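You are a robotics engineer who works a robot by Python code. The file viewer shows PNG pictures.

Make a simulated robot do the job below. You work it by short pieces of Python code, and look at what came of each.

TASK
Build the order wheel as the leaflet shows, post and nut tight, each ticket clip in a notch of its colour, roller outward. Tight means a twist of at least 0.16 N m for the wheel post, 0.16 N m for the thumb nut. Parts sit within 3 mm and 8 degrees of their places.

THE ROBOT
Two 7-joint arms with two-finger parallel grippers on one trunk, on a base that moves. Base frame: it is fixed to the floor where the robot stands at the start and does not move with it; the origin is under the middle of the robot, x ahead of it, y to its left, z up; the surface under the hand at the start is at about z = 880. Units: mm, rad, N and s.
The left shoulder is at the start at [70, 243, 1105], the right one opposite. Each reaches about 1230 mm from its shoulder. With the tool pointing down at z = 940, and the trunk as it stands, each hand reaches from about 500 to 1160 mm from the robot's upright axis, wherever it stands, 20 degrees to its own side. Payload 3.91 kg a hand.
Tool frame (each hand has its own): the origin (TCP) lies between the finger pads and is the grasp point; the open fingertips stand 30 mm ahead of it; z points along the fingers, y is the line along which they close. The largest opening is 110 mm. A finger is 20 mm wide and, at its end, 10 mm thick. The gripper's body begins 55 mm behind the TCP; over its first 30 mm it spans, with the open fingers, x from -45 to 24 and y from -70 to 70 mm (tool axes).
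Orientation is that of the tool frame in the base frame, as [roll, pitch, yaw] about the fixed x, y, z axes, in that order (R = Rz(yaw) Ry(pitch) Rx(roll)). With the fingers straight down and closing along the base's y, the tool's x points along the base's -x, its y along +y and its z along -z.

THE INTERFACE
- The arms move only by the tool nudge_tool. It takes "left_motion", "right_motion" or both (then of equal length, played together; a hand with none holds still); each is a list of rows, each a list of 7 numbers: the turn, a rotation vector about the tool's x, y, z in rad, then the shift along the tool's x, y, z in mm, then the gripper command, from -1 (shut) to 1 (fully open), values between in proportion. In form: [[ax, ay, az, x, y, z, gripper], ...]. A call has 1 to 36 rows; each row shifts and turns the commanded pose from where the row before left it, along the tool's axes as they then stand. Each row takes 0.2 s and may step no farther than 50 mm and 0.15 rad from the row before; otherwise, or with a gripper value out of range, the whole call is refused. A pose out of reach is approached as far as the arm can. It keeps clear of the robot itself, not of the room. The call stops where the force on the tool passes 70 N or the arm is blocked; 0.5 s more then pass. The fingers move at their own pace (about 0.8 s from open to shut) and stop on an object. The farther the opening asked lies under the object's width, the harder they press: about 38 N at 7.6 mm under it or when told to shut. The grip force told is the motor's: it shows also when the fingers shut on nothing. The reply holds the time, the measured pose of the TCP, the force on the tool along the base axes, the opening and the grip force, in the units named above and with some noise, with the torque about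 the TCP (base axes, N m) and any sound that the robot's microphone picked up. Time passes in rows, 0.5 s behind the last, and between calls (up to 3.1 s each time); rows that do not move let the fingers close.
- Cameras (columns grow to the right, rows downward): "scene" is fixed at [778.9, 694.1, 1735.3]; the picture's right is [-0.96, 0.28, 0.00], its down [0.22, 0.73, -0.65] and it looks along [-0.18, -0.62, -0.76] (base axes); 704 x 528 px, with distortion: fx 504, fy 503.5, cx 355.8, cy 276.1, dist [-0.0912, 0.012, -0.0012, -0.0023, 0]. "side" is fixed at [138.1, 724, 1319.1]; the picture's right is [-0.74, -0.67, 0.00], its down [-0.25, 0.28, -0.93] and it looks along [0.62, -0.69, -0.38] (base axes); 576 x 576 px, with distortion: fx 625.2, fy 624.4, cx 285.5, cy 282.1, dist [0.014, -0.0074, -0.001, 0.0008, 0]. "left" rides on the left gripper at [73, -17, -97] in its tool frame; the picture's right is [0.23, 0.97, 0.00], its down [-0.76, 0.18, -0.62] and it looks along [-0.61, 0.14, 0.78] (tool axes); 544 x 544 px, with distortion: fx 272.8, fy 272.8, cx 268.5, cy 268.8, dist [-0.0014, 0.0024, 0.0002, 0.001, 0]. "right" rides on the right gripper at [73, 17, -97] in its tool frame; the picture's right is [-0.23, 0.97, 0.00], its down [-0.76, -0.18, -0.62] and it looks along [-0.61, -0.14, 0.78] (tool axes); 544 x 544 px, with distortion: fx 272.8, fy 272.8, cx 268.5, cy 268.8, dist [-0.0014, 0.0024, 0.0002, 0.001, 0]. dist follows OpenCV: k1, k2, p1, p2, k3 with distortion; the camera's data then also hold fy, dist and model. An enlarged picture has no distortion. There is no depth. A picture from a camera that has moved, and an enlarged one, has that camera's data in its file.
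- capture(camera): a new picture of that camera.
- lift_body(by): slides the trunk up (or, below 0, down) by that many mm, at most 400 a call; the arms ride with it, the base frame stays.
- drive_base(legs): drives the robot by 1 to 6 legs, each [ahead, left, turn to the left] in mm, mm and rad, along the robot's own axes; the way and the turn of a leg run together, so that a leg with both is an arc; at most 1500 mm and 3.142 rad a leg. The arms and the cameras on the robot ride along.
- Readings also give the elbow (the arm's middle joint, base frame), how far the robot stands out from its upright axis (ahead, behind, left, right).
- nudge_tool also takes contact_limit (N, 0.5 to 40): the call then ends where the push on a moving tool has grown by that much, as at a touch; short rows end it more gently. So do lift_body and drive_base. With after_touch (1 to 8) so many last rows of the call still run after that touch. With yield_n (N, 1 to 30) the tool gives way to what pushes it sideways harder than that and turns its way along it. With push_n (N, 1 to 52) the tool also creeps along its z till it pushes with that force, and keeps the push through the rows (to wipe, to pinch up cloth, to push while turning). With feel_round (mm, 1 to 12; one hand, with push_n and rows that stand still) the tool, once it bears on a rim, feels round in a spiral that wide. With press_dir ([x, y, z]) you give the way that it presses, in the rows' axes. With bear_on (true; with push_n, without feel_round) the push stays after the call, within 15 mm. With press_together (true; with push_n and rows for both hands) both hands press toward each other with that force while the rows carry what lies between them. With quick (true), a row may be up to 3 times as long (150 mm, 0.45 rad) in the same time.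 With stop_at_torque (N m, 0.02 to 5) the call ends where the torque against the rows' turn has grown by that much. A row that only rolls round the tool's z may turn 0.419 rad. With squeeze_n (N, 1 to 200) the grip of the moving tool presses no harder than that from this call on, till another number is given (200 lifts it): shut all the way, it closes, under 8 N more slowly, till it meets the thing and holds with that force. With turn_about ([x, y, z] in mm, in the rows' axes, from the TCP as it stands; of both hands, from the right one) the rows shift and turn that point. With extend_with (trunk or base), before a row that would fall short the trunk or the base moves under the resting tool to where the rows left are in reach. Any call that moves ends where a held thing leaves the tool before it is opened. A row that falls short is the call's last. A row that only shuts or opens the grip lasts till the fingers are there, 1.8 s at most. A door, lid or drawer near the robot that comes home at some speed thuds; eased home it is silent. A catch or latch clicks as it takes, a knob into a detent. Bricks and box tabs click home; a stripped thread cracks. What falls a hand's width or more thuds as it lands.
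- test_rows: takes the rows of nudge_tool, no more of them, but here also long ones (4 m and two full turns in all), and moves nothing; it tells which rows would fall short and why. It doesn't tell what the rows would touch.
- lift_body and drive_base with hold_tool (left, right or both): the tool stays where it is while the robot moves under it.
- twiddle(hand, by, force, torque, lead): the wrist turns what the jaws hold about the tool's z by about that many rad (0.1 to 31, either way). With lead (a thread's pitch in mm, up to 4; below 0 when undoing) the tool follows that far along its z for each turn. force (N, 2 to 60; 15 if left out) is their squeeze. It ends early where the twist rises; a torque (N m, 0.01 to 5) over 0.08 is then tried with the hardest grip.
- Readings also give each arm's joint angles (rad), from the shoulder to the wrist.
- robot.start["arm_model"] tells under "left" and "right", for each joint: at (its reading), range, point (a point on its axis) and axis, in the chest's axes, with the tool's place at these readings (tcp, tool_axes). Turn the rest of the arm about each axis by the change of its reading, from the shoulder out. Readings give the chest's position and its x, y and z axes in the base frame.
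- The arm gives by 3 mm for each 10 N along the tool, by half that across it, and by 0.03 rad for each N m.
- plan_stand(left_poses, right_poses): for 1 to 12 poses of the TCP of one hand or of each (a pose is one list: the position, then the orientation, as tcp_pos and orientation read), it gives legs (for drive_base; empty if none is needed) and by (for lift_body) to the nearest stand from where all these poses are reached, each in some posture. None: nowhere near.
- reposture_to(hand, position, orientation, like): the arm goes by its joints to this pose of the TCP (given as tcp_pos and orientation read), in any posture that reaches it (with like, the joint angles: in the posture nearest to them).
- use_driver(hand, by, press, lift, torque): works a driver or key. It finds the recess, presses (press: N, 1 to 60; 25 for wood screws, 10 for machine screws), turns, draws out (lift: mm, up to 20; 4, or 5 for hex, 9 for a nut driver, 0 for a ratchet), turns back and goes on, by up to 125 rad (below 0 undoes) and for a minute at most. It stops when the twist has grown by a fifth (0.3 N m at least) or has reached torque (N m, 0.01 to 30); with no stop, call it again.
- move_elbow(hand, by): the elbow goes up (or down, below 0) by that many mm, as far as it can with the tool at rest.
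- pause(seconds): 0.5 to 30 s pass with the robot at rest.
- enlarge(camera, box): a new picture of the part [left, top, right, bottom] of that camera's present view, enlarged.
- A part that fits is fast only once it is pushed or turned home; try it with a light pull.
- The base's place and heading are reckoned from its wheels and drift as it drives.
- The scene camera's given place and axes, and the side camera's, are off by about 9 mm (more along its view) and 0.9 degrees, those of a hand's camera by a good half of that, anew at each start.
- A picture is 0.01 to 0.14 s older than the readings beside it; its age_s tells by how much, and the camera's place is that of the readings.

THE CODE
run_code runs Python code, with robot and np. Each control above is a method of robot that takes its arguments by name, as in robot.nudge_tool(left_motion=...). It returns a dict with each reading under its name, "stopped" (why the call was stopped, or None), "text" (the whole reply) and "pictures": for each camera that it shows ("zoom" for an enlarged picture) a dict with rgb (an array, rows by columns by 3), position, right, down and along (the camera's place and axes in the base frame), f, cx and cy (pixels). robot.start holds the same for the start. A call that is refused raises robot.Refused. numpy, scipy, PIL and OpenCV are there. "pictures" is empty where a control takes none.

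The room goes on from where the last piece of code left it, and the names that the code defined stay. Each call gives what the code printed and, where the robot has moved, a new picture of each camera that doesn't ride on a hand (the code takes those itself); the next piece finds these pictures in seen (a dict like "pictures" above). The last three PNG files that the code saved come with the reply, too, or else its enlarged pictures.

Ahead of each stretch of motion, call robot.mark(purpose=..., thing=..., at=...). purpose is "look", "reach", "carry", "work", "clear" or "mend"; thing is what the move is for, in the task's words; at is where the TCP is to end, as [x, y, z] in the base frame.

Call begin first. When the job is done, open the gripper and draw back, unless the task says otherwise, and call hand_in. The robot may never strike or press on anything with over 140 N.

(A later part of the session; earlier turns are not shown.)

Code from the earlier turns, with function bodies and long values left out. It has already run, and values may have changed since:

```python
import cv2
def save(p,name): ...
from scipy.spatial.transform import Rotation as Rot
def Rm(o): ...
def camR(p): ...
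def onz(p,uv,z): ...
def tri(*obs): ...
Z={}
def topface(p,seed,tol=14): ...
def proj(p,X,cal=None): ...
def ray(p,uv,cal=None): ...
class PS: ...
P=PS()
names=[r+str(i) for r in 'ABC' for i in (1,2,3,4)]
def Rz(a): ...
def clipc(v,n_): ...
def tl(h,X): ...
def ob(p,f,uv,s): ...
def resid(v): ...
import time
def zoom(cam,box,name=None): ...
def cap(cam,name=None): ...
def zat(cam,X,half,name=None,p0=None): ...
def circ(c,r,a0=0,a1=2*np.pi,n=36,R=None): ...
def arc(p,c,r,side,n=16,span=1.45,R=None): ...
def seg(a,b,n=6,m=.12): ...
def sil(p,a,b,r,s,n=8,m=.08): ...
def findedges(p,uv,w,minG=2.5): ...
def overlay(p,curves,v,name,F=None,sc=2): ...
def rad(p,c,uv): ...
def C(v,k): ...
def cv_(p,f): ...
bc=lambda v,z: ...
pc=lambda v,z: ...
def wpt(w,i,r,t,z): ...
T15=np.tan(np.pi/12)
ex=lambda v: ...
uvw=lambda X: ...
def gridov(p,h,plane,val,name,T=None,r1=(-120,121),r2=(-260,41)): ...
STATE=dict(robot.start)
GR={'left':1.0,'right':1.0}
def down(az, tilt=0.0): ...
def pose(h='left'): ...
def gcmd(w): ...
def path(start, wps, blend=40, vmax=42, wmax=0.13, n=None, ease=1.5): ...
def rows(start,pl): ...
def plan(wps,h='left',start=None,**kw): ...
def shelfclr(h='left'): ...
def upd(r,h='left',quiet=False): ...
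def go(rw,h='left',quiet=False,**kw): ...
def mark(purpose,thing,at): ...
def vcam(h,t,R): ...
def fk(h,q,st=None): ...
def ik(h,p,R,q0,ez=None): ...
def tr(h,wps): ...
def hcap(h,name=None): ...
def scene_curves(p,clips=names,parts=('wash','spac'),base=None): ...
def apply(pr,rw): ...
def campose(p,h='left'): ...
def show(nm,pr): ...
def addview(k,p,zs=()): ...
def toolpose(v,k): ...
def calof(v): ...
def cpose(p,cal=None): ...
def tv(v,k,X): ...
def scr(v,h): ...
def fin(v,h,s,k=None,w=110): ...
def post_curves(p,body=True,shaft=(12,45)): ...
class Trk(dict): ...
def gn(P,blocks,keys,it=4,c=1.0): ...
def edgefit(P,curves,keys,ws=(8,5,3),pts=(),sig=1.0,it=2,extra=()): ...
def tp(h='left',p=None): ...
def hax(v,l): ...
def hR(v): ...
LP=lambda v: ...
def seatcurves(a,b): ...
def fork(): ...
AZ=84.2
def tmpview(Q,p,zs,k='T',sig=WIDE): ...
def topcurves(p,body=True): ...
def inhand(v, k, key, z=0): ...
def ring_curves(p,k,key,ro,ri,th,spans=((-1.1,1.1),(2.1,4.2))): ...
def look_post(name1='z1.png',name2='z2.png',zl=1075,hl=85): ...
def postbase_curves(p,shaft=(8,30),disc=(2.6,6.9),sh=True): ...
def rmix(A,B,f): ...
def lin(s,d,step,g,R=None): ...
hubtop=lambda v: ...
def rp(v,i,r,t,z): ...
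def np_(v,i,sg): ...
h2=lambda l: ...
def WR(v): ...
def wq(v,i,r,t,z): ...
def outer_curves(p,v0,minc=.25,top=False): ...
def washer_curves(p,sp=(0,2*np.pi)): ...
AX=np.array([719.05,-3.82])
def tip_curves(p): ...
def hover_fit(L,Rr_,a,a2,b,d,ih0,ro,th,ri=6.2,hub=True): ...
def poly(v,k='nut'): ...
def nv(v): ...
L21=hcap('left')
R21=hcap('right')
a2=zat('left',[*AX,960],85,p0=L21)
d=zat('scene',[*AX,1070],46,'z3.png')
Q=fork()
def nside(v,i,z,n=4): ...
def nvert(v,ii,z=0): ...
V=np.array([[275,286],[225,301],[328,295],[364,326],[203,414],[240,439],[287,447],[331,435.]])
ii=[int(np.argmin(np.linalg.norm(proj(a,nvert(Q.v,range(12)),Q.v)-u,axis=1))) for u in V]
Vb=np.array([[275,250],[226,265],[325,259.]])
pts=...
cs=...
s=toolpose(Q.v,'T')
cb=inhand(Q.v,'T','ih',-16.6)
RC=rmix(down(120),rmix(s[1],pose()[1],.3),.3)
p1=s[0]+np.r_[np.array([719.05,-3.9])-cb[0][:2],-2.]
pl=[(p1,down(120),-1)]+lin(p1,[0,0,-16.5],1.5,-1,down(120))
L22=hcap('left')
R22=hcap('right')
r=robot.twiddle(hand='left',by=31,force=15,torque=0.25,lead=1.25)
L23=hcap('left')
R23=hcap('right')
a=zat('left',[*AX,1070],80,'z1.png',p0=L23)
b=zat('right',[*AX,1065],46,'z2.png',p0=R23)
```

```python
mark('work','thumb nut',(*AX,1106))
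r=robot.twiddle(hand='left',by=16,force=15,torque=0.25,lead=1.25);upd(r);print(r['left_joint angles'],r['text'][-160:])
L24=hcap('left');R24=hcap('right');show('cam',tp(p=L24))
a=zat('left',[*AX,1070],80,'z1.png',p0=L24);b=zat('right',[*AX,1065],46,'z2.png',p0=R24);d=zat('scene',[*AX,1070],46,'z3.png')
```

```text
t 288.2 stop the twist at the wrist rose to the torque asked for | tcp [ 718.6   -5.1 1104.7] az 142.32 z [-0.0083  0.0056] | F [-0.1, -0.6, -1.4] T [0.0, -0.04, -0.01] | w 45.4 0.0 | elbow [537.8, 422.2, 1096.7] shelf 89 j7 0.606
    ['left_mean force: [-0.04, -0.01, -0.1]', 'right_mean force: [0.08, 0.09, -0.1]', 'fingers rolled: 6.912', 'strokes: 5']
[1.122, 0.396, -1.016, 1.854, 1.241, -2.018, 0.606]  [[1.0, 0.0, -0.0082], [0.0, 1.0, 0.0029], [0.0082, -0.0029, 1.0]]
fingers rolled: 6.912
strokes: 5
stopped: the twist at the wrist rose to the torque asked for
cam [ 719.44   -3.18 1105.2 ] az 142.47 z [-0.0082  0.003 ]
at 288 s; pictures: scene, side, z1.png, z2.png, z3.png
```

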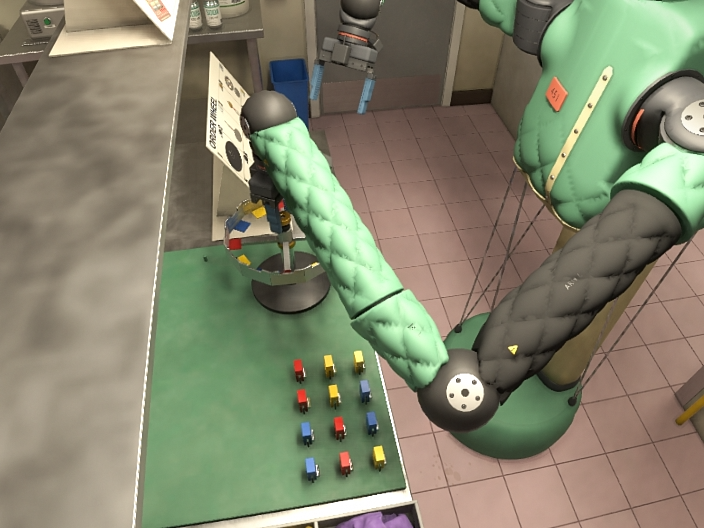

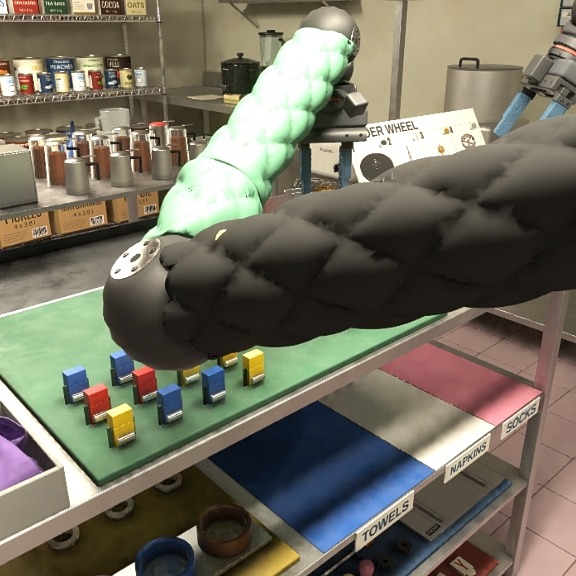

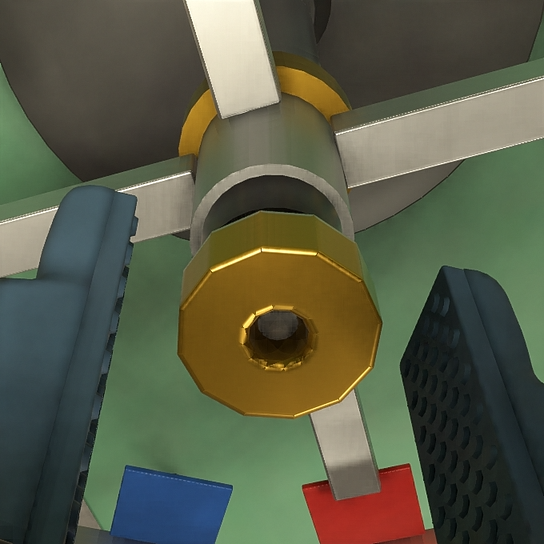

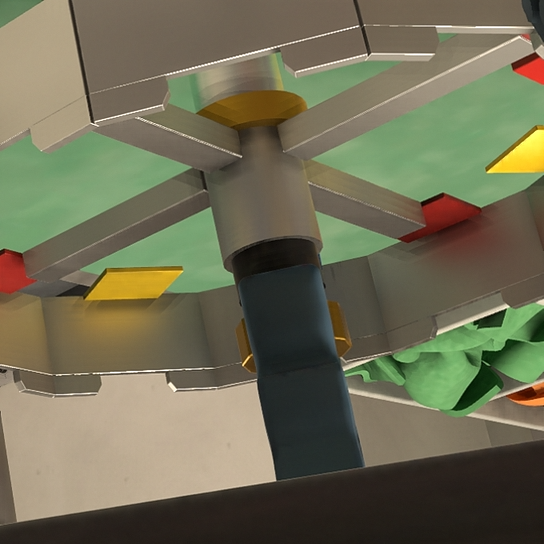

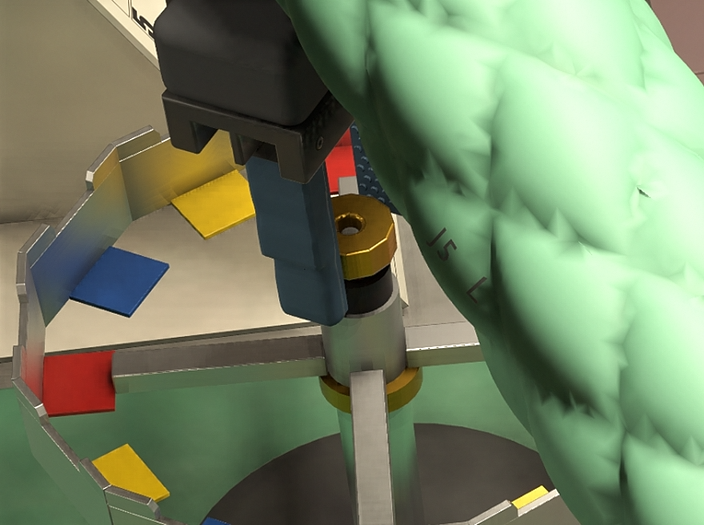

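```python
mark('clear','thumb nut',pose()[0])
r=robot.move_elbow(hand='left',by=280);upd(r);print(r['left_joint angles'])
def onvert(p,uv,xy):
    o,d_=ray(p,uv);t=((np.array(xy[:2])-o[:2])@d_[:2])/(d_[:2]@d_[:2]);q=o+d_*t;return q[2].round(2),np.linalg.norm(q[:2]-xy[:2]).round(2)
c4=clipc(P.v,'A4')
print('top',onvert(Z['D_c1'],(298,394),c4[3]),'head bottom',onvert(Z['D_c1'],(305,450),c4[3]),'leg bottom',onvert(Z['D_c1'],(315,541),c4[3]))
print('fin top',onvert(Z['D_c1'],(277,446),(c4[3]+c4[0])/2+[.5,5,0]))
z1=zat('side',[*P.v['A4'],912],48,'z1.png');z2=zat('scene',[*P.v['C1'],912],44,'z2.png');z3=zat('side',[*AX,1055],90,'z3.png')
print(P.v['clip'],[P.v[n_].round(1) for n_ in names])
```

```text
t 290.7 stop None | tcp [ 718.4   -4.8 1105.1] az 142.32 z [-0.0083  0.0056] | F [0.7, -0.2, -0.2] T [-0.01, 0.0, 0.02] | w 45.4 0.2 | elbow [556.8, 470.2, 1382.5] shelf 89 j7 0.672
[1.754, 0.497, -1.791, 1.854, 1.689, -1.401, 0.672]
top (np.float64(933.12), np.float64(0.14)) head bottom (np.float64(918.32), np.float64(0.12)) leg bottom (np.float64(893.8), np.float64(0.2))
fin top (np.float64(917.73), np.float64(1.73))
[ 13.9848  23.6948 933.2013  -0.0987] [array([638.7, 234.7]), array([645. , 296.1]), array([651.5, 357.8]), array([658. , 419.3]), array([694.2, 228.8]), array([700.7, 290.4]), array([707.1, 352. ]), array([713.4, 413.3]), array([749.8, 222.9]), array([756.3, 284.5]), array([762.7, 346.2]), array([769. , 407.7])]
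at 291 s; pictures: scene, side, z1.png, z2.png, z3.png
```

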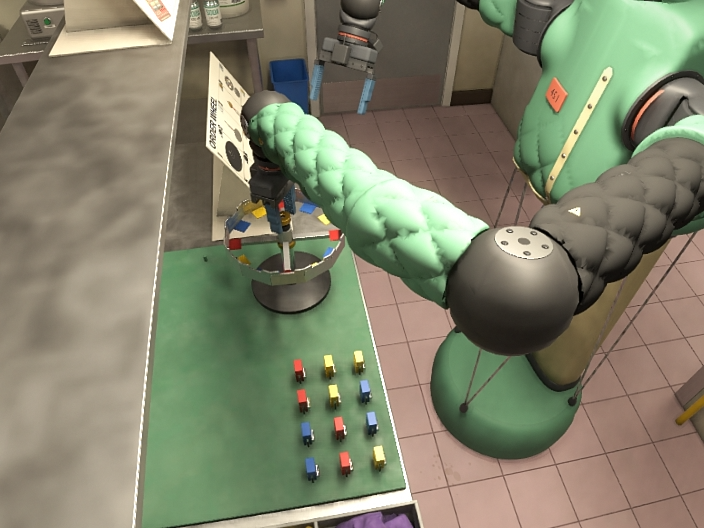

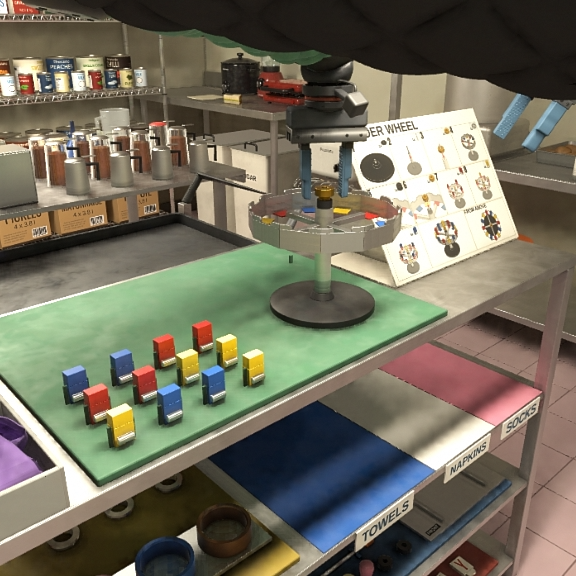

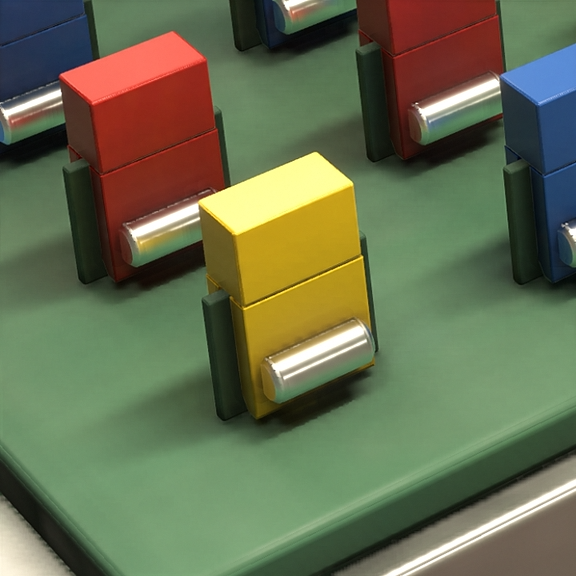

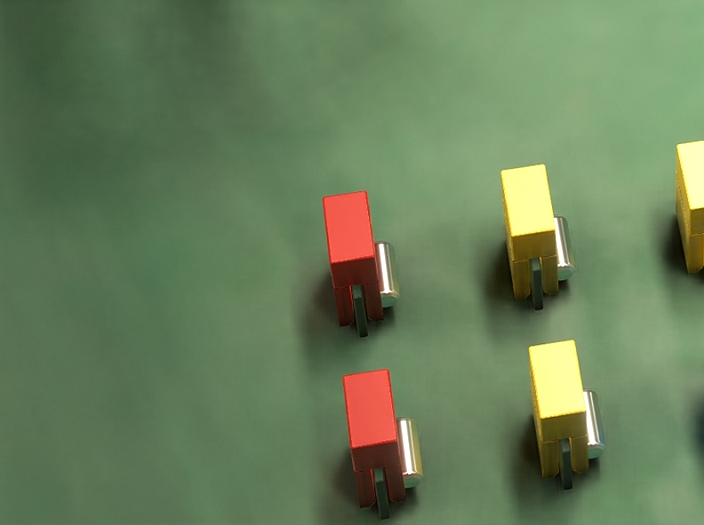

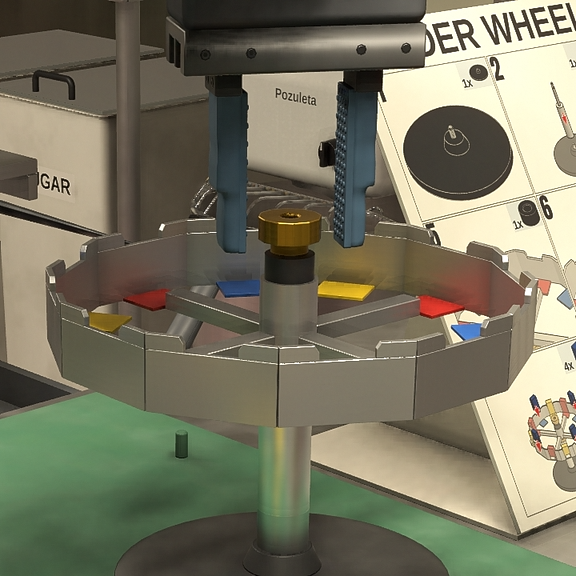

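```python
P.add('tab',[87,13,2],[3,2,.5]);P.add('spk',[89,6,8],[3,1,2]);P.add('cl',[7.0,11.85,15,39.5],[.05,.1,.3,.5])
PLACED={}
def box(c,R,lo,hi): lo=np.array(lo,float);hi=np.array(hi,float);return (np.array(c)+R@((lo+hi)/2),R,(hi-lo)/2)
def hand_boxes(t,R,w):
    B=[box(t,R,[-24,-57,-106],[24,57,-54.5]),box(t,R,[-47,-24,-112],[-22,24,-72]),box(t,R,[-38,-38,-150],[38,38,-104])]
    for sg in (-1,1):
        for z0,z1,th in ((4,30.6,11.5),(-56,5,17)):
            y=sorted([sg*(w/2+.2),sg*(w/2+th)]);B.append(box(t,R,[-10.8,y[0],z0],[10.8,y[1],z1]))
    return B
def clipframe(v,k='T'):
    # origin: middle of the top face; x = roller side, y = along the width, z up
    t,R=toolpose(v,k);h=v['ic'];return t+R@h[:3],R@cv2.Rodrigues(h[3:])[0]@np.array([[0,-1,0],[-1,0,0],[0,0,-1.]])
def placedframe(v,i):
    Rw=WR(v)@Rz(i*np.pi/6);d_=v.get('pc%d'%i,np.zeros(6));return wq(v,i,v['rim'][0]+v['rim'][1]/2,0,v['rim'][3]+v['cl'][2])+Rw@d_[:3],Rw@cv2.Rodrigues(d_[3:])[0]
def clip_boxes(c,R): return [box(c,R,[-7,-11.85,-39.5],[7,11.85,0]),box(c,R,[6,-11,-35],[13.5,11,-25])]
def wheel_boxes(v):
    B=[];c=v['wp'][:3];a_,th,hw,zn,zt,ht=v['rim'];L=a_*T15+.3
    for i in range(12):
        R=WR(v)@Rz(i*np.pi/6)
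        B+=[box(c,R,[a_,-L,0],[a_+th,L,zn]),box(c,R,[a_,hw+.5,zn],[a_+th,L,zn+zt]),box(c,R,[a_,-L,zn],[a_+th,-hw-.5,zn+zt]),box(c,R,[v['tab'][0],-v['tab'][1],0],[a_,v['tab'][1],v['tab'][2]])]
        if i%3==0: B.append(box(c,R,[10,-v['spk'][1],0],[v['spk'][0],v['spk'][1],v['spk'][2]]))
    for k in range(3): B+=[box(c,Rz(k*np.pi/6),[-13,-13,-9],[13,13,65])]
    for i in PLACED: B+=clip_boxes(*placedframe(v,i))
    return B
def visible(o,X,B,caps,pad=0.):
    ok=np.ones(len(X),bool);d_=o-X;L=np.linalg.norm(d_,axis=1);d_=d_/L[:,None]
    for c,R,h in B:
        x=(X-c)@R;dd=d_@R;dd=np.where(np.abs(dd)<1e-9,1e-9,dd);hh=h-.25
        t1=(-hh-x)/dd;t2=(hh-x)/dd;tn=np.minimum(t1,t2).max(1);tf=np.maximum(t1,t2).min(1)
        ok&=~((tf>np.maximum(tn,0))&(tn<L))
        if pad:
            hh=h+pad;t1=(-hh-x)/dd;t2=(hh-x)/dd;tn=np.minimum(t1,t2).max(1);tf=np.maximum(t1,t2).min(1);ok&=~((tf>tn)&(tn>6)&(tn<L))
    for a_,b_,r_ in caps:
        for t in np.linspace(0,1,24):
            q=a_+(b_-a_)*t-X;u=np.clip((q*d_).sum(1),0,L);ok&=np.linalg.norm(q-d_*u[:,None],axis=1)>r_
    return ok
def wheel_edges(fine):
    E=[];ri=lambda v:v['rim'][0];ro=lambda v:v['rim'][0]+v['rim'][1]
    for i in range(12):
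        E.append(lambda v,i=i:seg(wq(v,i,ro(v),-28,0),wq(v,i,ro(v),28,0),8))
        E.append(lambda v,i=i:seg(wq(v,i,ro(v)-.15,ro(v)*T15,0),wq(v,i,ro(v)-.15,ro(v)*T15,v['rim'][3]),6))
        for sg in (-1,1):
            E.append(lambda v,i=i,sg=sg:seg(wq(v,i,v['tab'][0],sg*v['tab'][1],v['tab'][2]),wq(v,i,ri(v),sg*v['tab'][1],v['tab'][2]),5)) if fine else None
            E.append(lambda v,i=i,sg=sg:seg(wq(v,i,ri(v),sg*14,0),wq(v,i,ri(v),sg*29,0),4))
            if i%3==0: E.append(lambda v,i=i,sg=sg:seg(wq(v,i,16,sg*v['spk'][1],v['spk'][2]),wq(v,i,v['spk'][0],sg*v['spk'][1],v['spk'][2]),12))
            if fine:
                for rr_ in (ri,ro): E.append(lambda v,i=i,sg=sg,rr_=rr_:seg(wq(v,i,rr_(v),sg*15,v['rim'][3]+v['rim'][4]),wq(v,i,rr_(v),sg*29,v['rim'][3]+v['rim'][4]),4))
        if fine:
            E.append(lambda v,i=i:seg(wq(v,i,v['tab'][0],-v['tab'][1],v['tab'][2]),wq(v,i,v['tab'][0],v['tab'][1],v['tab'][2]),5))
            for rr_ in (ri,ro): E.append(lambda v,i=i,rr_=rr_:seg(wq(v,i,rr_(v),-12,v['rim'][3]),wq(v,i,rr_(v),12,v['rim'][3]),6))
    return E
def clip_edges(fr,n=6):
    E=[]
    def pt(v,sx,sy,z): c,R=fr(v);return c+R@[sx*(v['cl'][0]-.1),sy*(v['cl'][1]-.1),z]
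    cn=[(1,1),(1,-1),(-1,-1),(-1,1)]
    for j in range(4):
        A_,B_=cn[j],cn[(j+1)%4]
        E.append(lambda v,A_=A_,B_=B_:seg(pt(v,*A_,-.1),pt(v,*B_,-.1),n))
        E.append(lambda v,A_=A_:seg(pt(v,*A_,0),pt(v,*A_,-v['cl'][3]),2*n,.06))
        if j%2==0: E.append(lambda v,A_=A_,B_=B_:seg(pt(v,*A_,-v['cl'][3]),pt(v,*B_,-v['cl'][3]),n))
    return E
def arms_occ(v,kL='T',kR='TR'):
    B=[];caps=[]
    for h,k in (('left',kL),('right',kR)):
        t,R=toolpose(v,k);B+=hand_boxes(t,R,STATE[h+'_grip_width']);pts=fk(h,np.array(STATE[h+'_joint angles']))[2];w_=t-190*R[:,2]
        caps+=[(w_,pts[3],66),(pts[3],pts[1],72)]
    return B,caps
def viscurves(p,E,v,B,caps,minlen=1.5):
    o=cpose(p,v)[0];cs=[];H,W_=p['rgb'].shape[:2];Xs=[f(v) for f in E];X=np.concatenate(Xs);u=proj(p,X,v)
    front=(X-o)@cpose(p,v)[1][2]>20
    ok=front&(u[:,0]>4)&(u[:,0]<W_-5)&(u[:,1]>4)&(u[:,1]<H-5);ok[ok]=visible(o,X[ok],B,caps,.6);j=0
    for f,x in zip(E,Xs):
        m=ok[j:j+len(x)].copy();uu=u[j:j+len(x)];j+=len(x)
        if m.sum()>=2 and np.linalg.norm(uu[-1]-uu[0])>minlen*len(x): cs.append((p,lambda v,f=f,m=m:f(v)[m]))
    return cs
def base_edges():
    return [lambda v,a0=a0:circ(bc(v,v['base'][3]),v['base'][2],a0,a0+.45,5) for a0 in np.arange(12)*np.pi/6]+[lambda v,a0=a0:circ(bc(v,v['bz'][0]),v['boss'][0],a0,a0+.9,5) for a0 in np.arange(6)*np.pi/3]
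def base_boxes(v): return [box(bc(v,900),Rz(k*np.pi/6),[-10,-10,0],[10,10,125]) for k in range(3)]+[box(bc(v,900),Rz(k*np.pi/6),[-13,-13,0],[13,13,19]) for k in range(3)]
L25=hcap('left');R25=hcap('right')
pics=[zat('side',[*AX,1010],100),zat('scene',[*AX,1020],70),zat('right',[*AX,1010],90,p0=R25),zoom('left',[0,0,320,320]),zoom('left',[224,0,544,320])]
Q=fork();tmpview(Q,L25,pics[3:]);tmpview(Q,R25,[pics[2]],'TR');Q.add('wp',[*AX,1025.5,0,0,-.135],[.5,.5,.5,.02,.02,.1])
def mk(v,fine,pics):
    B,caps=arms_occ(v);B=B+wheel_boxes(v)+base_boxes(v);E=wheel_edges(fine)+base_edges()
    return sum([viscurves(p,E,v,B,caps) for p in pics],[])
t=time.time()
cs=mk(Q.v,False,pics[:3]);print(edgefit(Q,cs,['vTR','wp','spk'],(10,6)))
cs=mk(Q.v,False,pics);print(edgefit(Q,cs,['vT','vTR','wp','spk'],(6,4)))
cs=mk(Q.v,True,pics);print(edgefit(Q,cs,['tab'],(8,4)))
Q.pr['rim']=(P.v['rim'].copy(),np.array([1,.3,.01,.5,.5,.01]))
print(edgefit(Q,cs,['vT','vTR','wp','spk','tab','rim','base'],(3,2)),time.time()-t)
for k in ('vT','vTR','wp','spk','tab','rim','base'): print(k,Q.v[k],Q.sd[k])
overlay(pics[0],cs,Q.v,'z1.png');overlay(pics[2],cs,Q.v,'z2.png');overlay(pics[3],cs,Q.v,'z3.png')
```

```text
(0.32348327803106514, 683)
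(0.2633948503045782, 930)
(0.49999999979693965, 2106)
(0.25586395251287136, 2117) 13.525583744049072
vT [ 0.3566 -0.3776 -0.2436 -0.0028 -0.0045 -0.0013] [0.0921 0.0884 0.0686 0.0007 0.0007 0.0006]
vTR [ 0.2758 -0.3541 -0.6038  0.0026  0.0015 -0.0015] [0.2039 0.3254 0.2768 0.0007 0.0006 0.0009]
wp [ 719.2469   -3.8163 1025.8802   -0.0017   -0.0014   -0.1431] [0.0369 0.0548 0.0591 0.0004 0.0004 0.0006]
spk [88.9624  5.6773  8.3556] [2.9999 0.033  0.0708]
tab [85.8879 14.1424  0.819 ] [0.0599 0.039  0.0844]
rim [110.2781   2.7891  12.519   28.4405   7.1204  14.6387] [0.0406 0.0355 0.01   0.0613 0.0464 0.01  ]
base [719.1597  -3.6165  84.4635 904.8685 935.28  ] [ 0.0823  0.0916  0.0543  0.0895 50.    ]
at 291 s; pictures: z1.png, z2.png, z3.png
```

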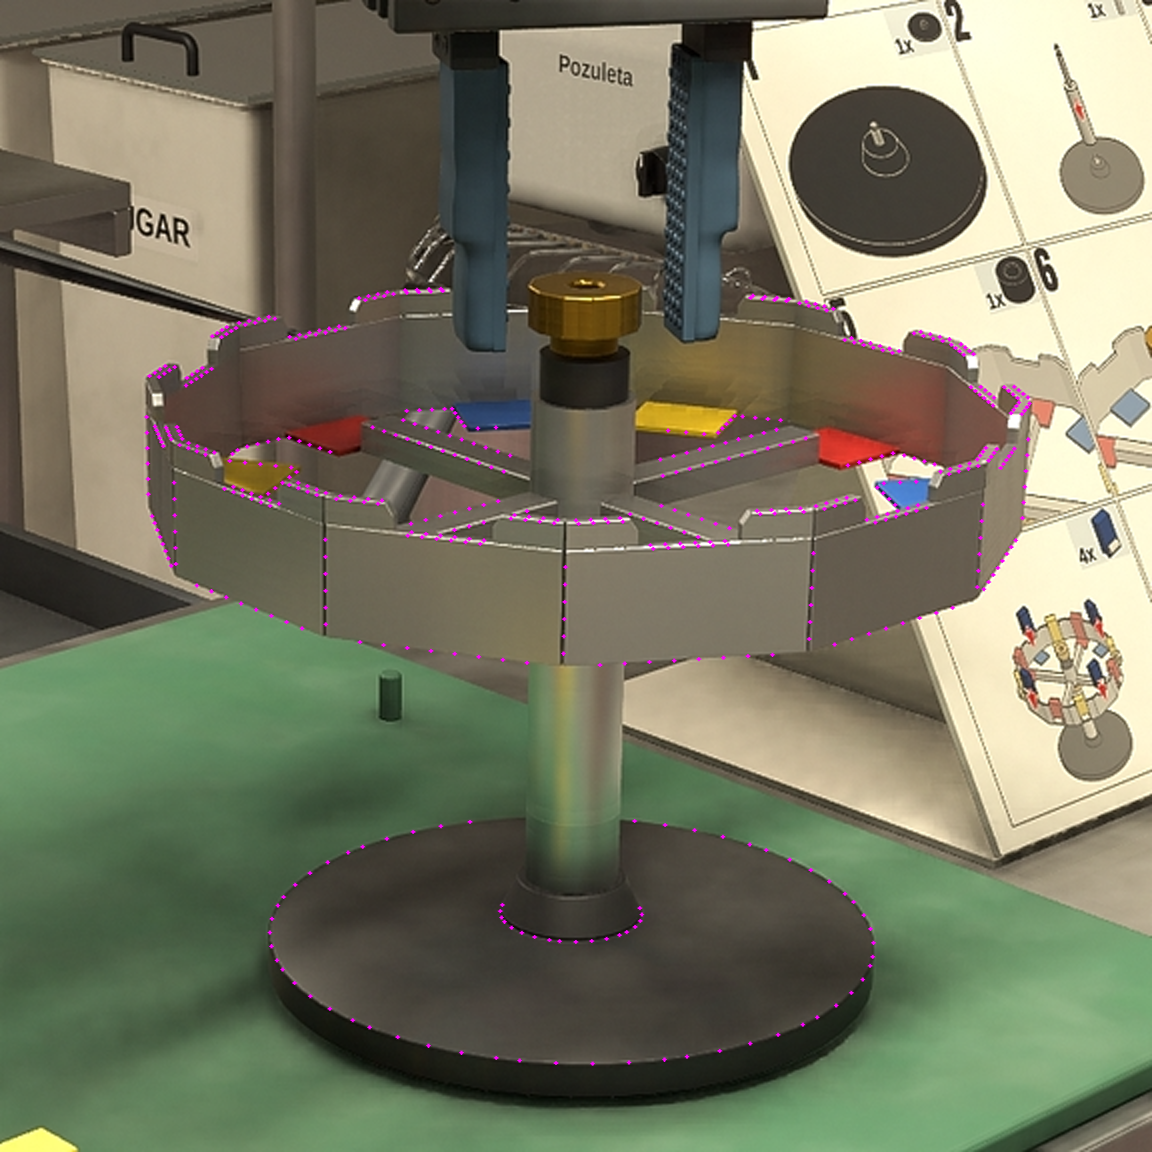

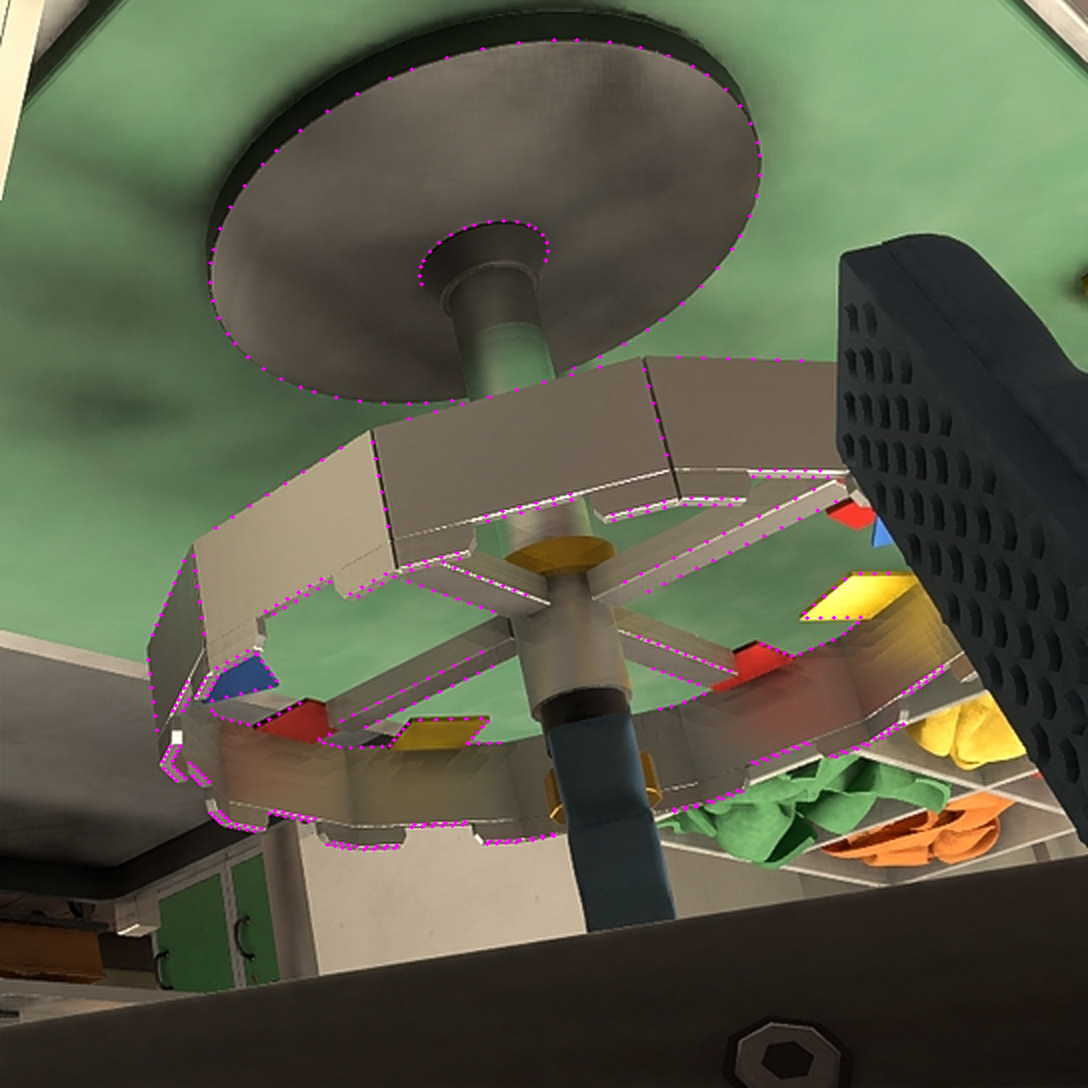

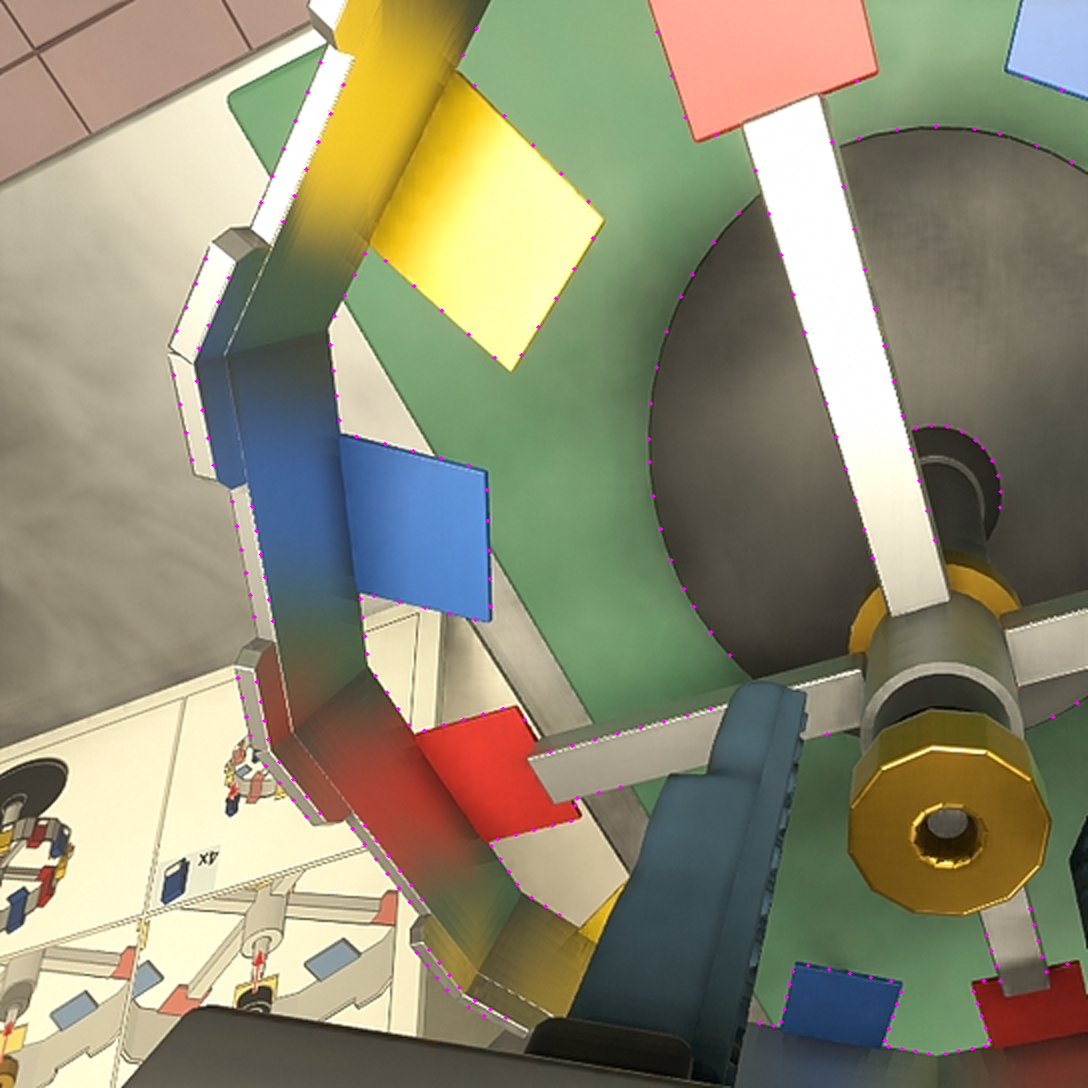

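```python
for k in ('spk','tab','rim','wp'): P.v[k]=Q.v[k].copy()
VTR=Q.v['vTR'].copy()
s=toolpose(Q.v,'T');show('true',s);RC=rmix(s[1],pose()[1],.3)
GZ=943.0;OPEN=gcmd(28)
def at_clip(n_):
    L=hcap('left');a=zat('left',[*P.v[n_],920],75,p0=L)
    Q=fork();tmpview(Q,L,[a]);t,R=toolpose(Q.v,'T')
    fr=lambda v:(np.r_[v[n_],v['clip'][2]],Rz(np.radians(AZ+90)))
    B=hand_boxes(t,R,STATE['left_grip_width'])+clip_boxes(*fr(Q.v))+[box(*fr(Q.v),[-1.5,-17,-42],[1.5,17,-15])]
    for ws in ((14,8),(5,3)):
        cs=viscurves(a,clip_edges(fr),Q.v,B,[]);m=edgefit(Q,cs,['vT'],ws)
        t,R=toolpose(Q.v,'T');B=hand_boxes(t,R,STATE['left_grip_width'])+B[-3:]
    off=R.T@(fr(Q.v)[0]-t);print(n_,'fit',m,'off',off.round(2),'dev',Q.v['vT'].round(3));show('true',(t,R))
    return (t,R),off,a,cs,Q,m
n_='C1';G_=np.r_[P.v[n_],GZ]
mark('reach','red ticket clip',G_)
wps=[(s[0]+[-3,3,22],down(138),gcmd(45)),((728,160,1120),down(AZ+8),gcmd(32)),((*G_[:2],1000),down(AZ),OPEN),(G_,down(AZ),OPEN)]
GR['left']=gcmd(45)
pl=path((s[0],RC,GR['left']),wps,blend=[12,40,25],vmax=38,ease=2.5)
print([(int(np.linalg.norm(q[0][:2]-AX)),int(q[0][2])) for q in pl])
rw=rows((s[0],RC),pl);tx=robot.test_rows(left_motion=rw)['text'];print(tx)
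if tx.startswith('every'):
    go(rw);s,off,a,cs,Q,m=at_clip(n_);overlay(a,cs,Q.v,'z1.png')
```

```text
true [ 718.83   -2.93 1105.77] az 142.55 z [-0.0031  0.0017]
[(2, 1112), (9, 1127), (31, 1126), (55, 1125), (80, 1124), (104, 1122), (128, 1121), (151, 1117), (173, 1099), (191, 1069), (208, 1038), (223, 1006), (228, 971), (228, 950), (228, 943)]
every row is in reach
t 294.5 stop None | tcp [751.3 222.3 942.5] az 83.59 z [ 0.0015 -0.0012] | F [-0.6, -0.4, -0.9] T [-0.02, 0.05, 0.03] | w 28.4 0.0 | elbow [464.9, 613.7, 1287.0] shelf 208 j7 -0.648
    ["left joints allow a turn about the tool's z of: [2.269, -3.665]"]
C1 fit (0.21871195970824098, 56) off [ 0.86 -1.36  9.71] dev [-0.05  -1.094 -1.379  0.003 -0.001 -0.001]
true [751.1  221.94 942.92] az 83.65 z [ 0.0001 -0.0045]
at 295 s; pictures: scene, side, z1.png
```

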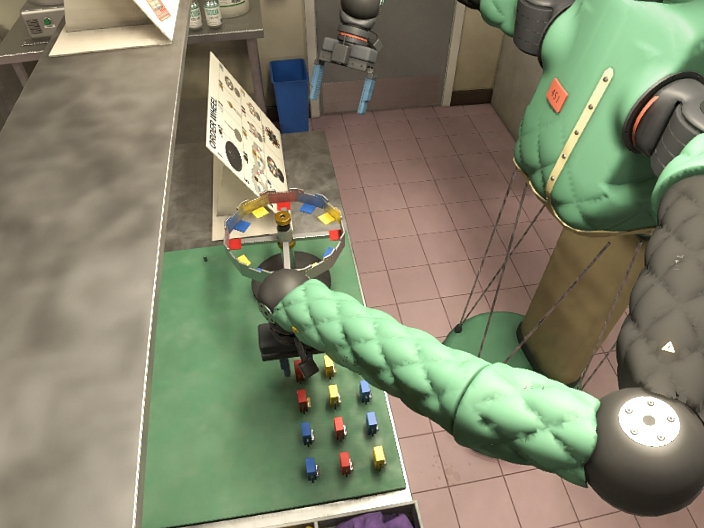

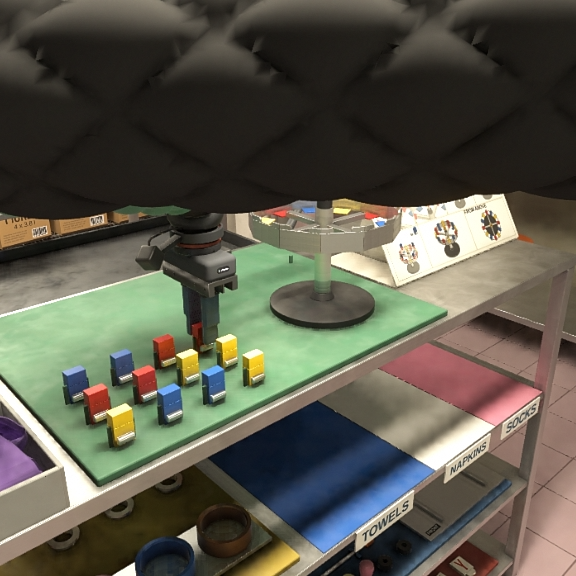

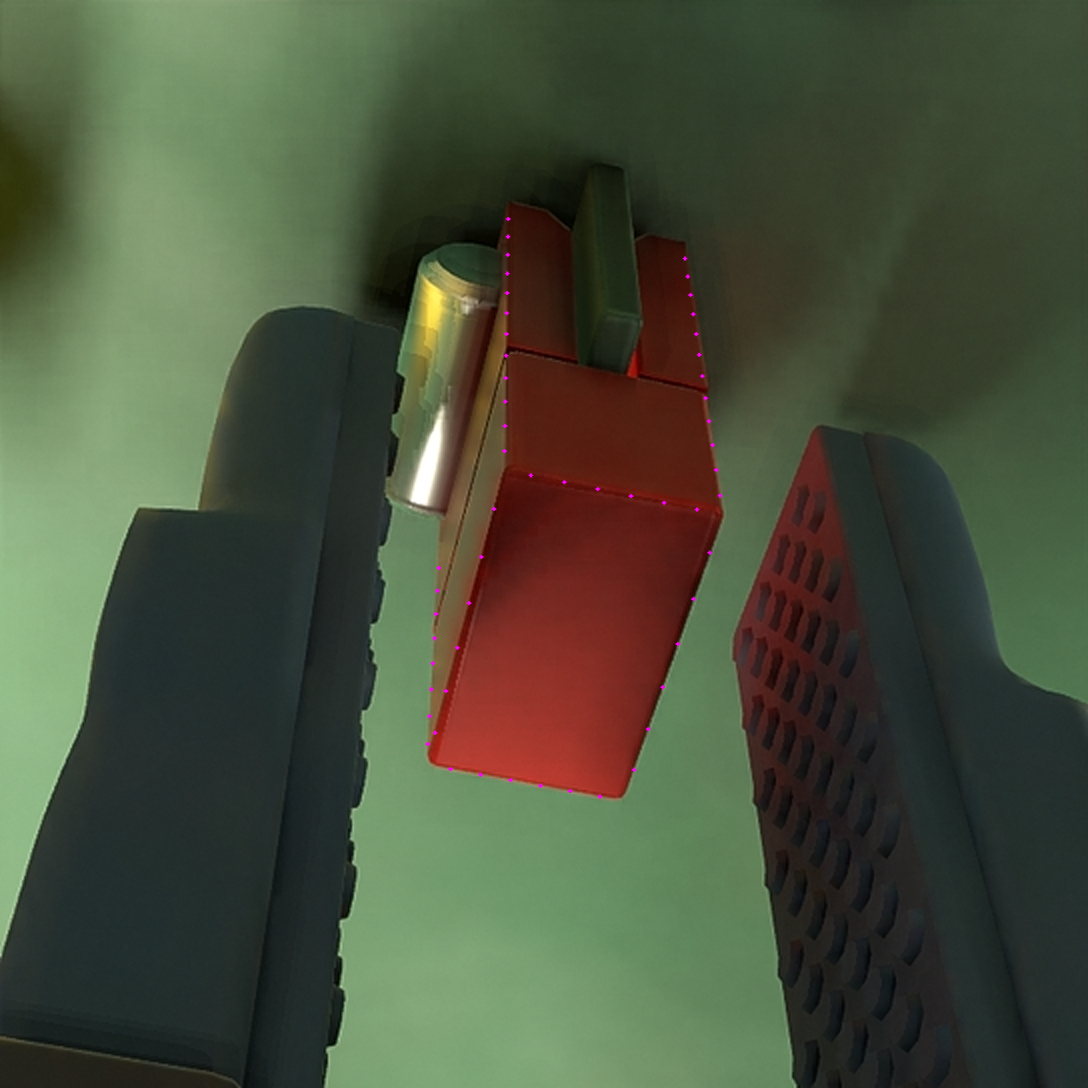

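```python
M_TC=np.array([[0,-1,0],[-1,0,0],[0,0,-1.]])
def seat_tool(v,i,ic):
    c,R=placedframe({k:x for k,x in v.items() if not k.startswith('pc')},i);Rt=R@M_TC.T@cv2.Rodrigues(np.array(ic[3:],float))[0].T;return c-Rt@ic[:3],Rt
def azof(R): return np.degrees(np.arctan2(R[1,0],R[0,0]))
def grip_carry(s,off,i,colour,Rcmd,hover=35.):
    Rc=rmix(Rcmd,rmix(s[1],pose()[1],.3),.4);p0=s[0]+s[1]@[off[0],off[1],0]
    go(rows((s[0],Rc),[(p0,down(AZ),gcmd(21))])+[[0,0,0,0,0,0,-1]])
    w=STATE['left_grip_width']
    if not 10.5<w<15.5: print('BAD GRIP');return None
    t,Rt=seat_tool(P.v,i,np.r_[0,0,off[2],0,0,0]);Rh=down(azof(Rt));mark('carry',colour+' ticket clip',t)
    d_=p0[:2]-t[:2];d_/=np.linalg.norm(d_);u=t[:2]-AX;u/=np.linalg.norm(u)
    via=t[:2]+d_*135+u*18
    wps=[(p0+[0,0,62],down(AZ),-1),((*via,1128),Rh,-1),((*t[:2],1128),Rh,-1),(t+[0,0,hover],Rh,-1)]
    pl=path((p0,down(AZ),-1),wps,blend=[22,40,12],vmax=38,ease=2.5)
    for q in pl:
        r_=np.linalg.norm(q[0][:2]-AX)
        if r_<150 and np.linalg.norm(q[0][:2]-t[:2])>15 and q[0][2]<1122: print('path low',r_,q[0]);return None
    go(rows((p0,down(AZ)),pl));return Rh
def snap(i,v=None):
    v=v or P.v;c=placedframe(v,i)[0];L=hcap('left');Rr_=hcap('right');t=tp(p=L)[0]
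    pics=[zat('side',[*AX,1020],100),zat('scene',[*AX,1030],70),zat('right',[*AX,1020],100,p0=Rr_),zat('left',t+[0,0,-30],80,p0=L),zoom('left',[130,0,460,330]),zat('side',c+[0,0,8],48)]
    return L,Rr_,pics
def fit_all(L,Rr_,pics,ic0=None,wsig=(.4,.4,.4,.015,.015,.05),extra_keys=(),first=(9,5)):
    Q=fork();tmpview(Q,L,[p for p in pics if p['cam']=='left']);tmpview(Q,Rr_,[p for p in pics if p['cam']=='right'],'TR');Q.add('wp',P.v['wp'],wsig)
    ks=['vT','vTR','wp']
    if ic0 is not None: Q.add('ic',ic0,[1,.4,1,.008,.02,.008]);ks.append('ic')
    for k in extra_keys: Q.add(k,np.zeros(6),[1,1,2,.04,.04,.04])
    def mk2(fine,pp,clip):
        B,caps=arms_occ(Q.v);B=B+wheel_boxes(Q.v)+base_boxes(Q.v);E=wheel_edges(fine)+base_edges()
        if ic0 is not None:
            B+=clip_boxes(*clipframe(Q.v))
            if clip: E=E+clip_edges(clipframe)
        if clip:
            for k in extra_keys: E=E+clip_edges(lambda v,k=k:placedframe(v,int(k[2:])))
        return sum([viscurves(p,E,Q.v,B,caps) for p in pp],[])
    edgefit(Q,mk2(False,pics[:3],False),['vTR','wp'],first)
    edgefit(Q,mk2(False,pics[:3]+pics[4:5],False),['vT','vTR','wp'],(6,))
    cs=mk2(False,pics,True);edgefit(Q,cs,ks+list(extra_keys),(8,5))
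    cs=mk2(True,pics,True);m=edgefit(Q,cs,ks+list(extra_keys),(3,))
    print('fit',m,'wheel',Q.v['wp'].round(4),'dev',Q.v['vT'].round(3))
    return Q,cs,m
def relclip(Q,i):
    c,R=clipframe(Q.v);c0,R0=placedframe({k:x for k,x in Q.v.items() if not k.startswith('pc')},i)
    bot=R0.T@(c+R@[0,0,-39.5]-c0)+[0,0,39.5];rot=Rot.from_matrix(R0.T@R).as_rotvec()
    print('ic',Q.v['ic'].round(3),'| foot off (radial,tang,up)',bot.round(2),'top off',(R0.T@(c-c0)).round(2),'rot',rot.round(4));return bot,rot
Rh=grip_carry(s,off,6,'red',down(AZ))
if Rh is not None:
    L,Rr_,pics=snap(6);Q,cs,m=fit_all(L,Rr_,pics,np.r_[0,0,off[2],0,0,0]);relclip(Q,6)
    overlay(pics[3],cs,Q.v,'z1.png',sc=1);overlay(pics[5],cs,Q.v,'z2.png',sc=1);overlay(pics[2],cs,Q.v,'z3.png',sc=1)
```

```text
t 295.2 stop None | tcp [751.  223.  942.2] az 84.05 z [ 0.0016 -0.0002] | F [-0.1, -0.8, 0.1] T [-0.01, -0.01, 0.0] | w 13.2 37.8 | elbow [464.2, 614.6, 1285.6] shelf 209 j7 -0.641
    ["left joints allow a turn about the tool's z of: [2.269, -3.665]"]
t 298.2 stop None | tcp [ 609.1   12.6 1114. ] az 81.59 z [-0.0004  0.0011] | F [0.3, 0.8, -0.3] T [0.02, 0.0, -0.05] | w 13.2 37.5 | elbow [541.5, 505.1, 1381.7] shelf 190 j7 -0.197
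    ["left joints allow a turn about the tool's z of: [2.793, -3.142]"]
fit (0.3906475108489674, 2334) wheel [ 719.2353   -3.9689 1025.8014   -0.0015   -0.0007   -0.1439] dev [ 0.887 -0.462 -0.182 -0.002 -0.002 -0.001]
ic [ 0.5   -0.354  9.193  0.003  0.014  0.004] | foot off (radial,tang,up) [-0.69 -1.8  34.88] top off [-0.8  -1.22 34.88] rot [-0.0145 -0.0028 -0.0077]
at 298 s; pictures: scene, side, z1.png, z2.png, z3.png
```

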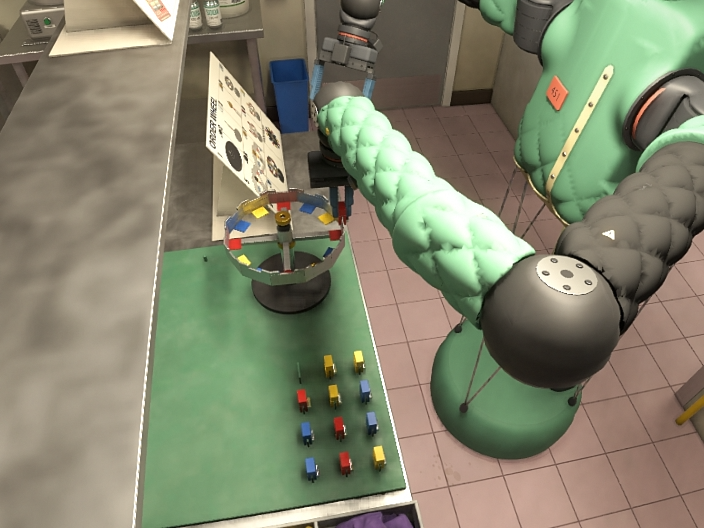

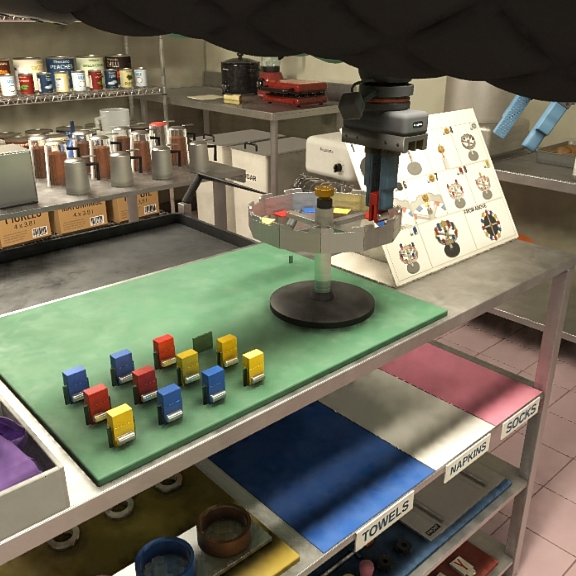

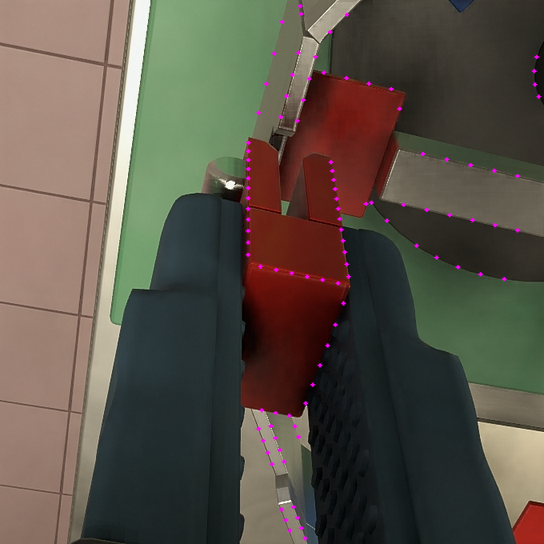

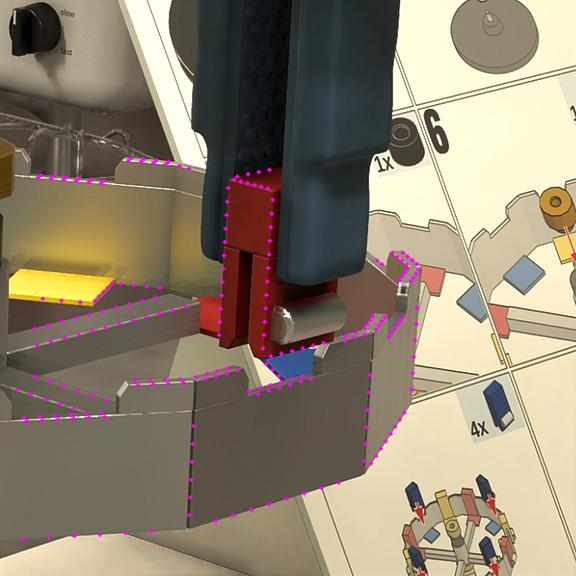

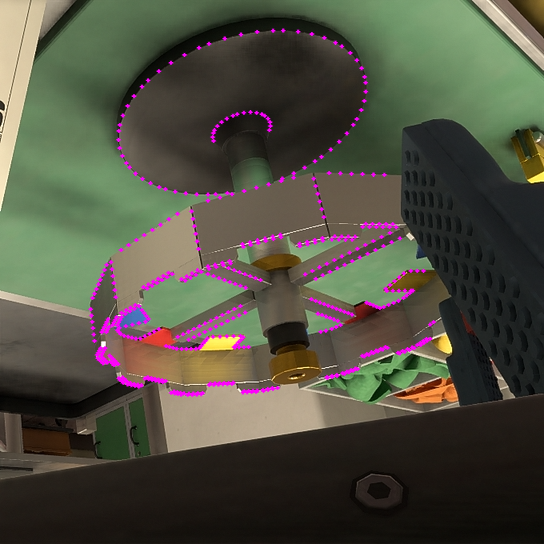

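```python
def insert_rows(Q,i,Rh,over=4.):
    s=toolpose(Q.v,'T');t,Rt=seat_tool(Q.v,i,Q.v['ic']);Rc=rmix(Rh,rmix(s[1],pose()[1],.3),.5)
    up=WR(Q.v)[:,2];h=(s[0]-t)@up
    Rt=rmix(down(azof(Rt)),Rt,.7);t=seat_tool(Q.v,i,Q.v['ic'])[0]
    c0=placedframe({k:x for k,x in Q.v.items() if not k.startswith('pc')},i)[0]-up*20
    t=c0-Rt@(Q.v['ic'][:3]+cv2.Rodrigues(Q.v['ic'][3:])[0]@[0,0,20.])
    p1=t+up*(h-2)
    pl=[(p1,Rt,-1)]+lin(p1,-up*(h-2-6),4.6,-1,Rt)+lin(t+up*6,-up*(6+over),2,-1,Rt)
    return rows((s[0],Rc),pl),t,Rt
P.v['wp']=Q.v['wp'].copy();IC=Q.v['ic'].copy()
rw,t_seat,R_seat=insert_rows(Q,6,Rh);print(len(rw),t_seat)
go(rw,contact_limit=4)
L,Rr_,pics=snap(6);Q,cs,m=fit_all(L,Rr_,pics,IC);relclip(Q,6);show('true',toolpose(Q.v,'T'))
overlay(pics[3],cs,Q.v,'z1.png',sc=1);save(pics[5],'z2.png')
```

```text
12 [ 608.9679   11.5676 1078.3449]
t 301.4 stop stopped in row 12 (left hand): the force on the tool changed by as much as was asked; the commanded pose now lies on the row's line, as far along as the tool got | tcp [ 609.    11.1 1077.3] az 82.05 z [ 0.0048 -0.0057] | F [-0.1, 0.1, 0.5] T [-0.01, -0.05, 0.02] | w 13.2 37.8 | elbow [539.8, 502.1, 1360.2] shelf 203 j7 -0.176
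    ["left joints allow a turn about the tool's z of: [2.793, -3.142]", "stopped in row 12 (left hand): the force on the tool changed by as much as was asked; the commanded pose now lies on the row's line, as far along as the tool got"]
fit (0.44315959050327886, 2125) wheel [ 719.5446   -3.7812 1026.1706   -0.0118   -0.0283   -0.1387] dev [ 1.418 -0.22   1.016 -0.001 -0.002 -0.005]
ic [ 0.789 -0.476  8.89  -0.004  0.008 -0.   ] | foot off (radial,tang,up) [-0.1   0.28  0.96] top off [-0.87  0.5   0.95] rot [-0.0055 -0.0195  0.005 ]
true [ 608.86   10.81 1076.16] az 82.31 z [ 0.0048 -0.0115]
at 301 s; pictures: scene, side, z1.png, z2.png
```

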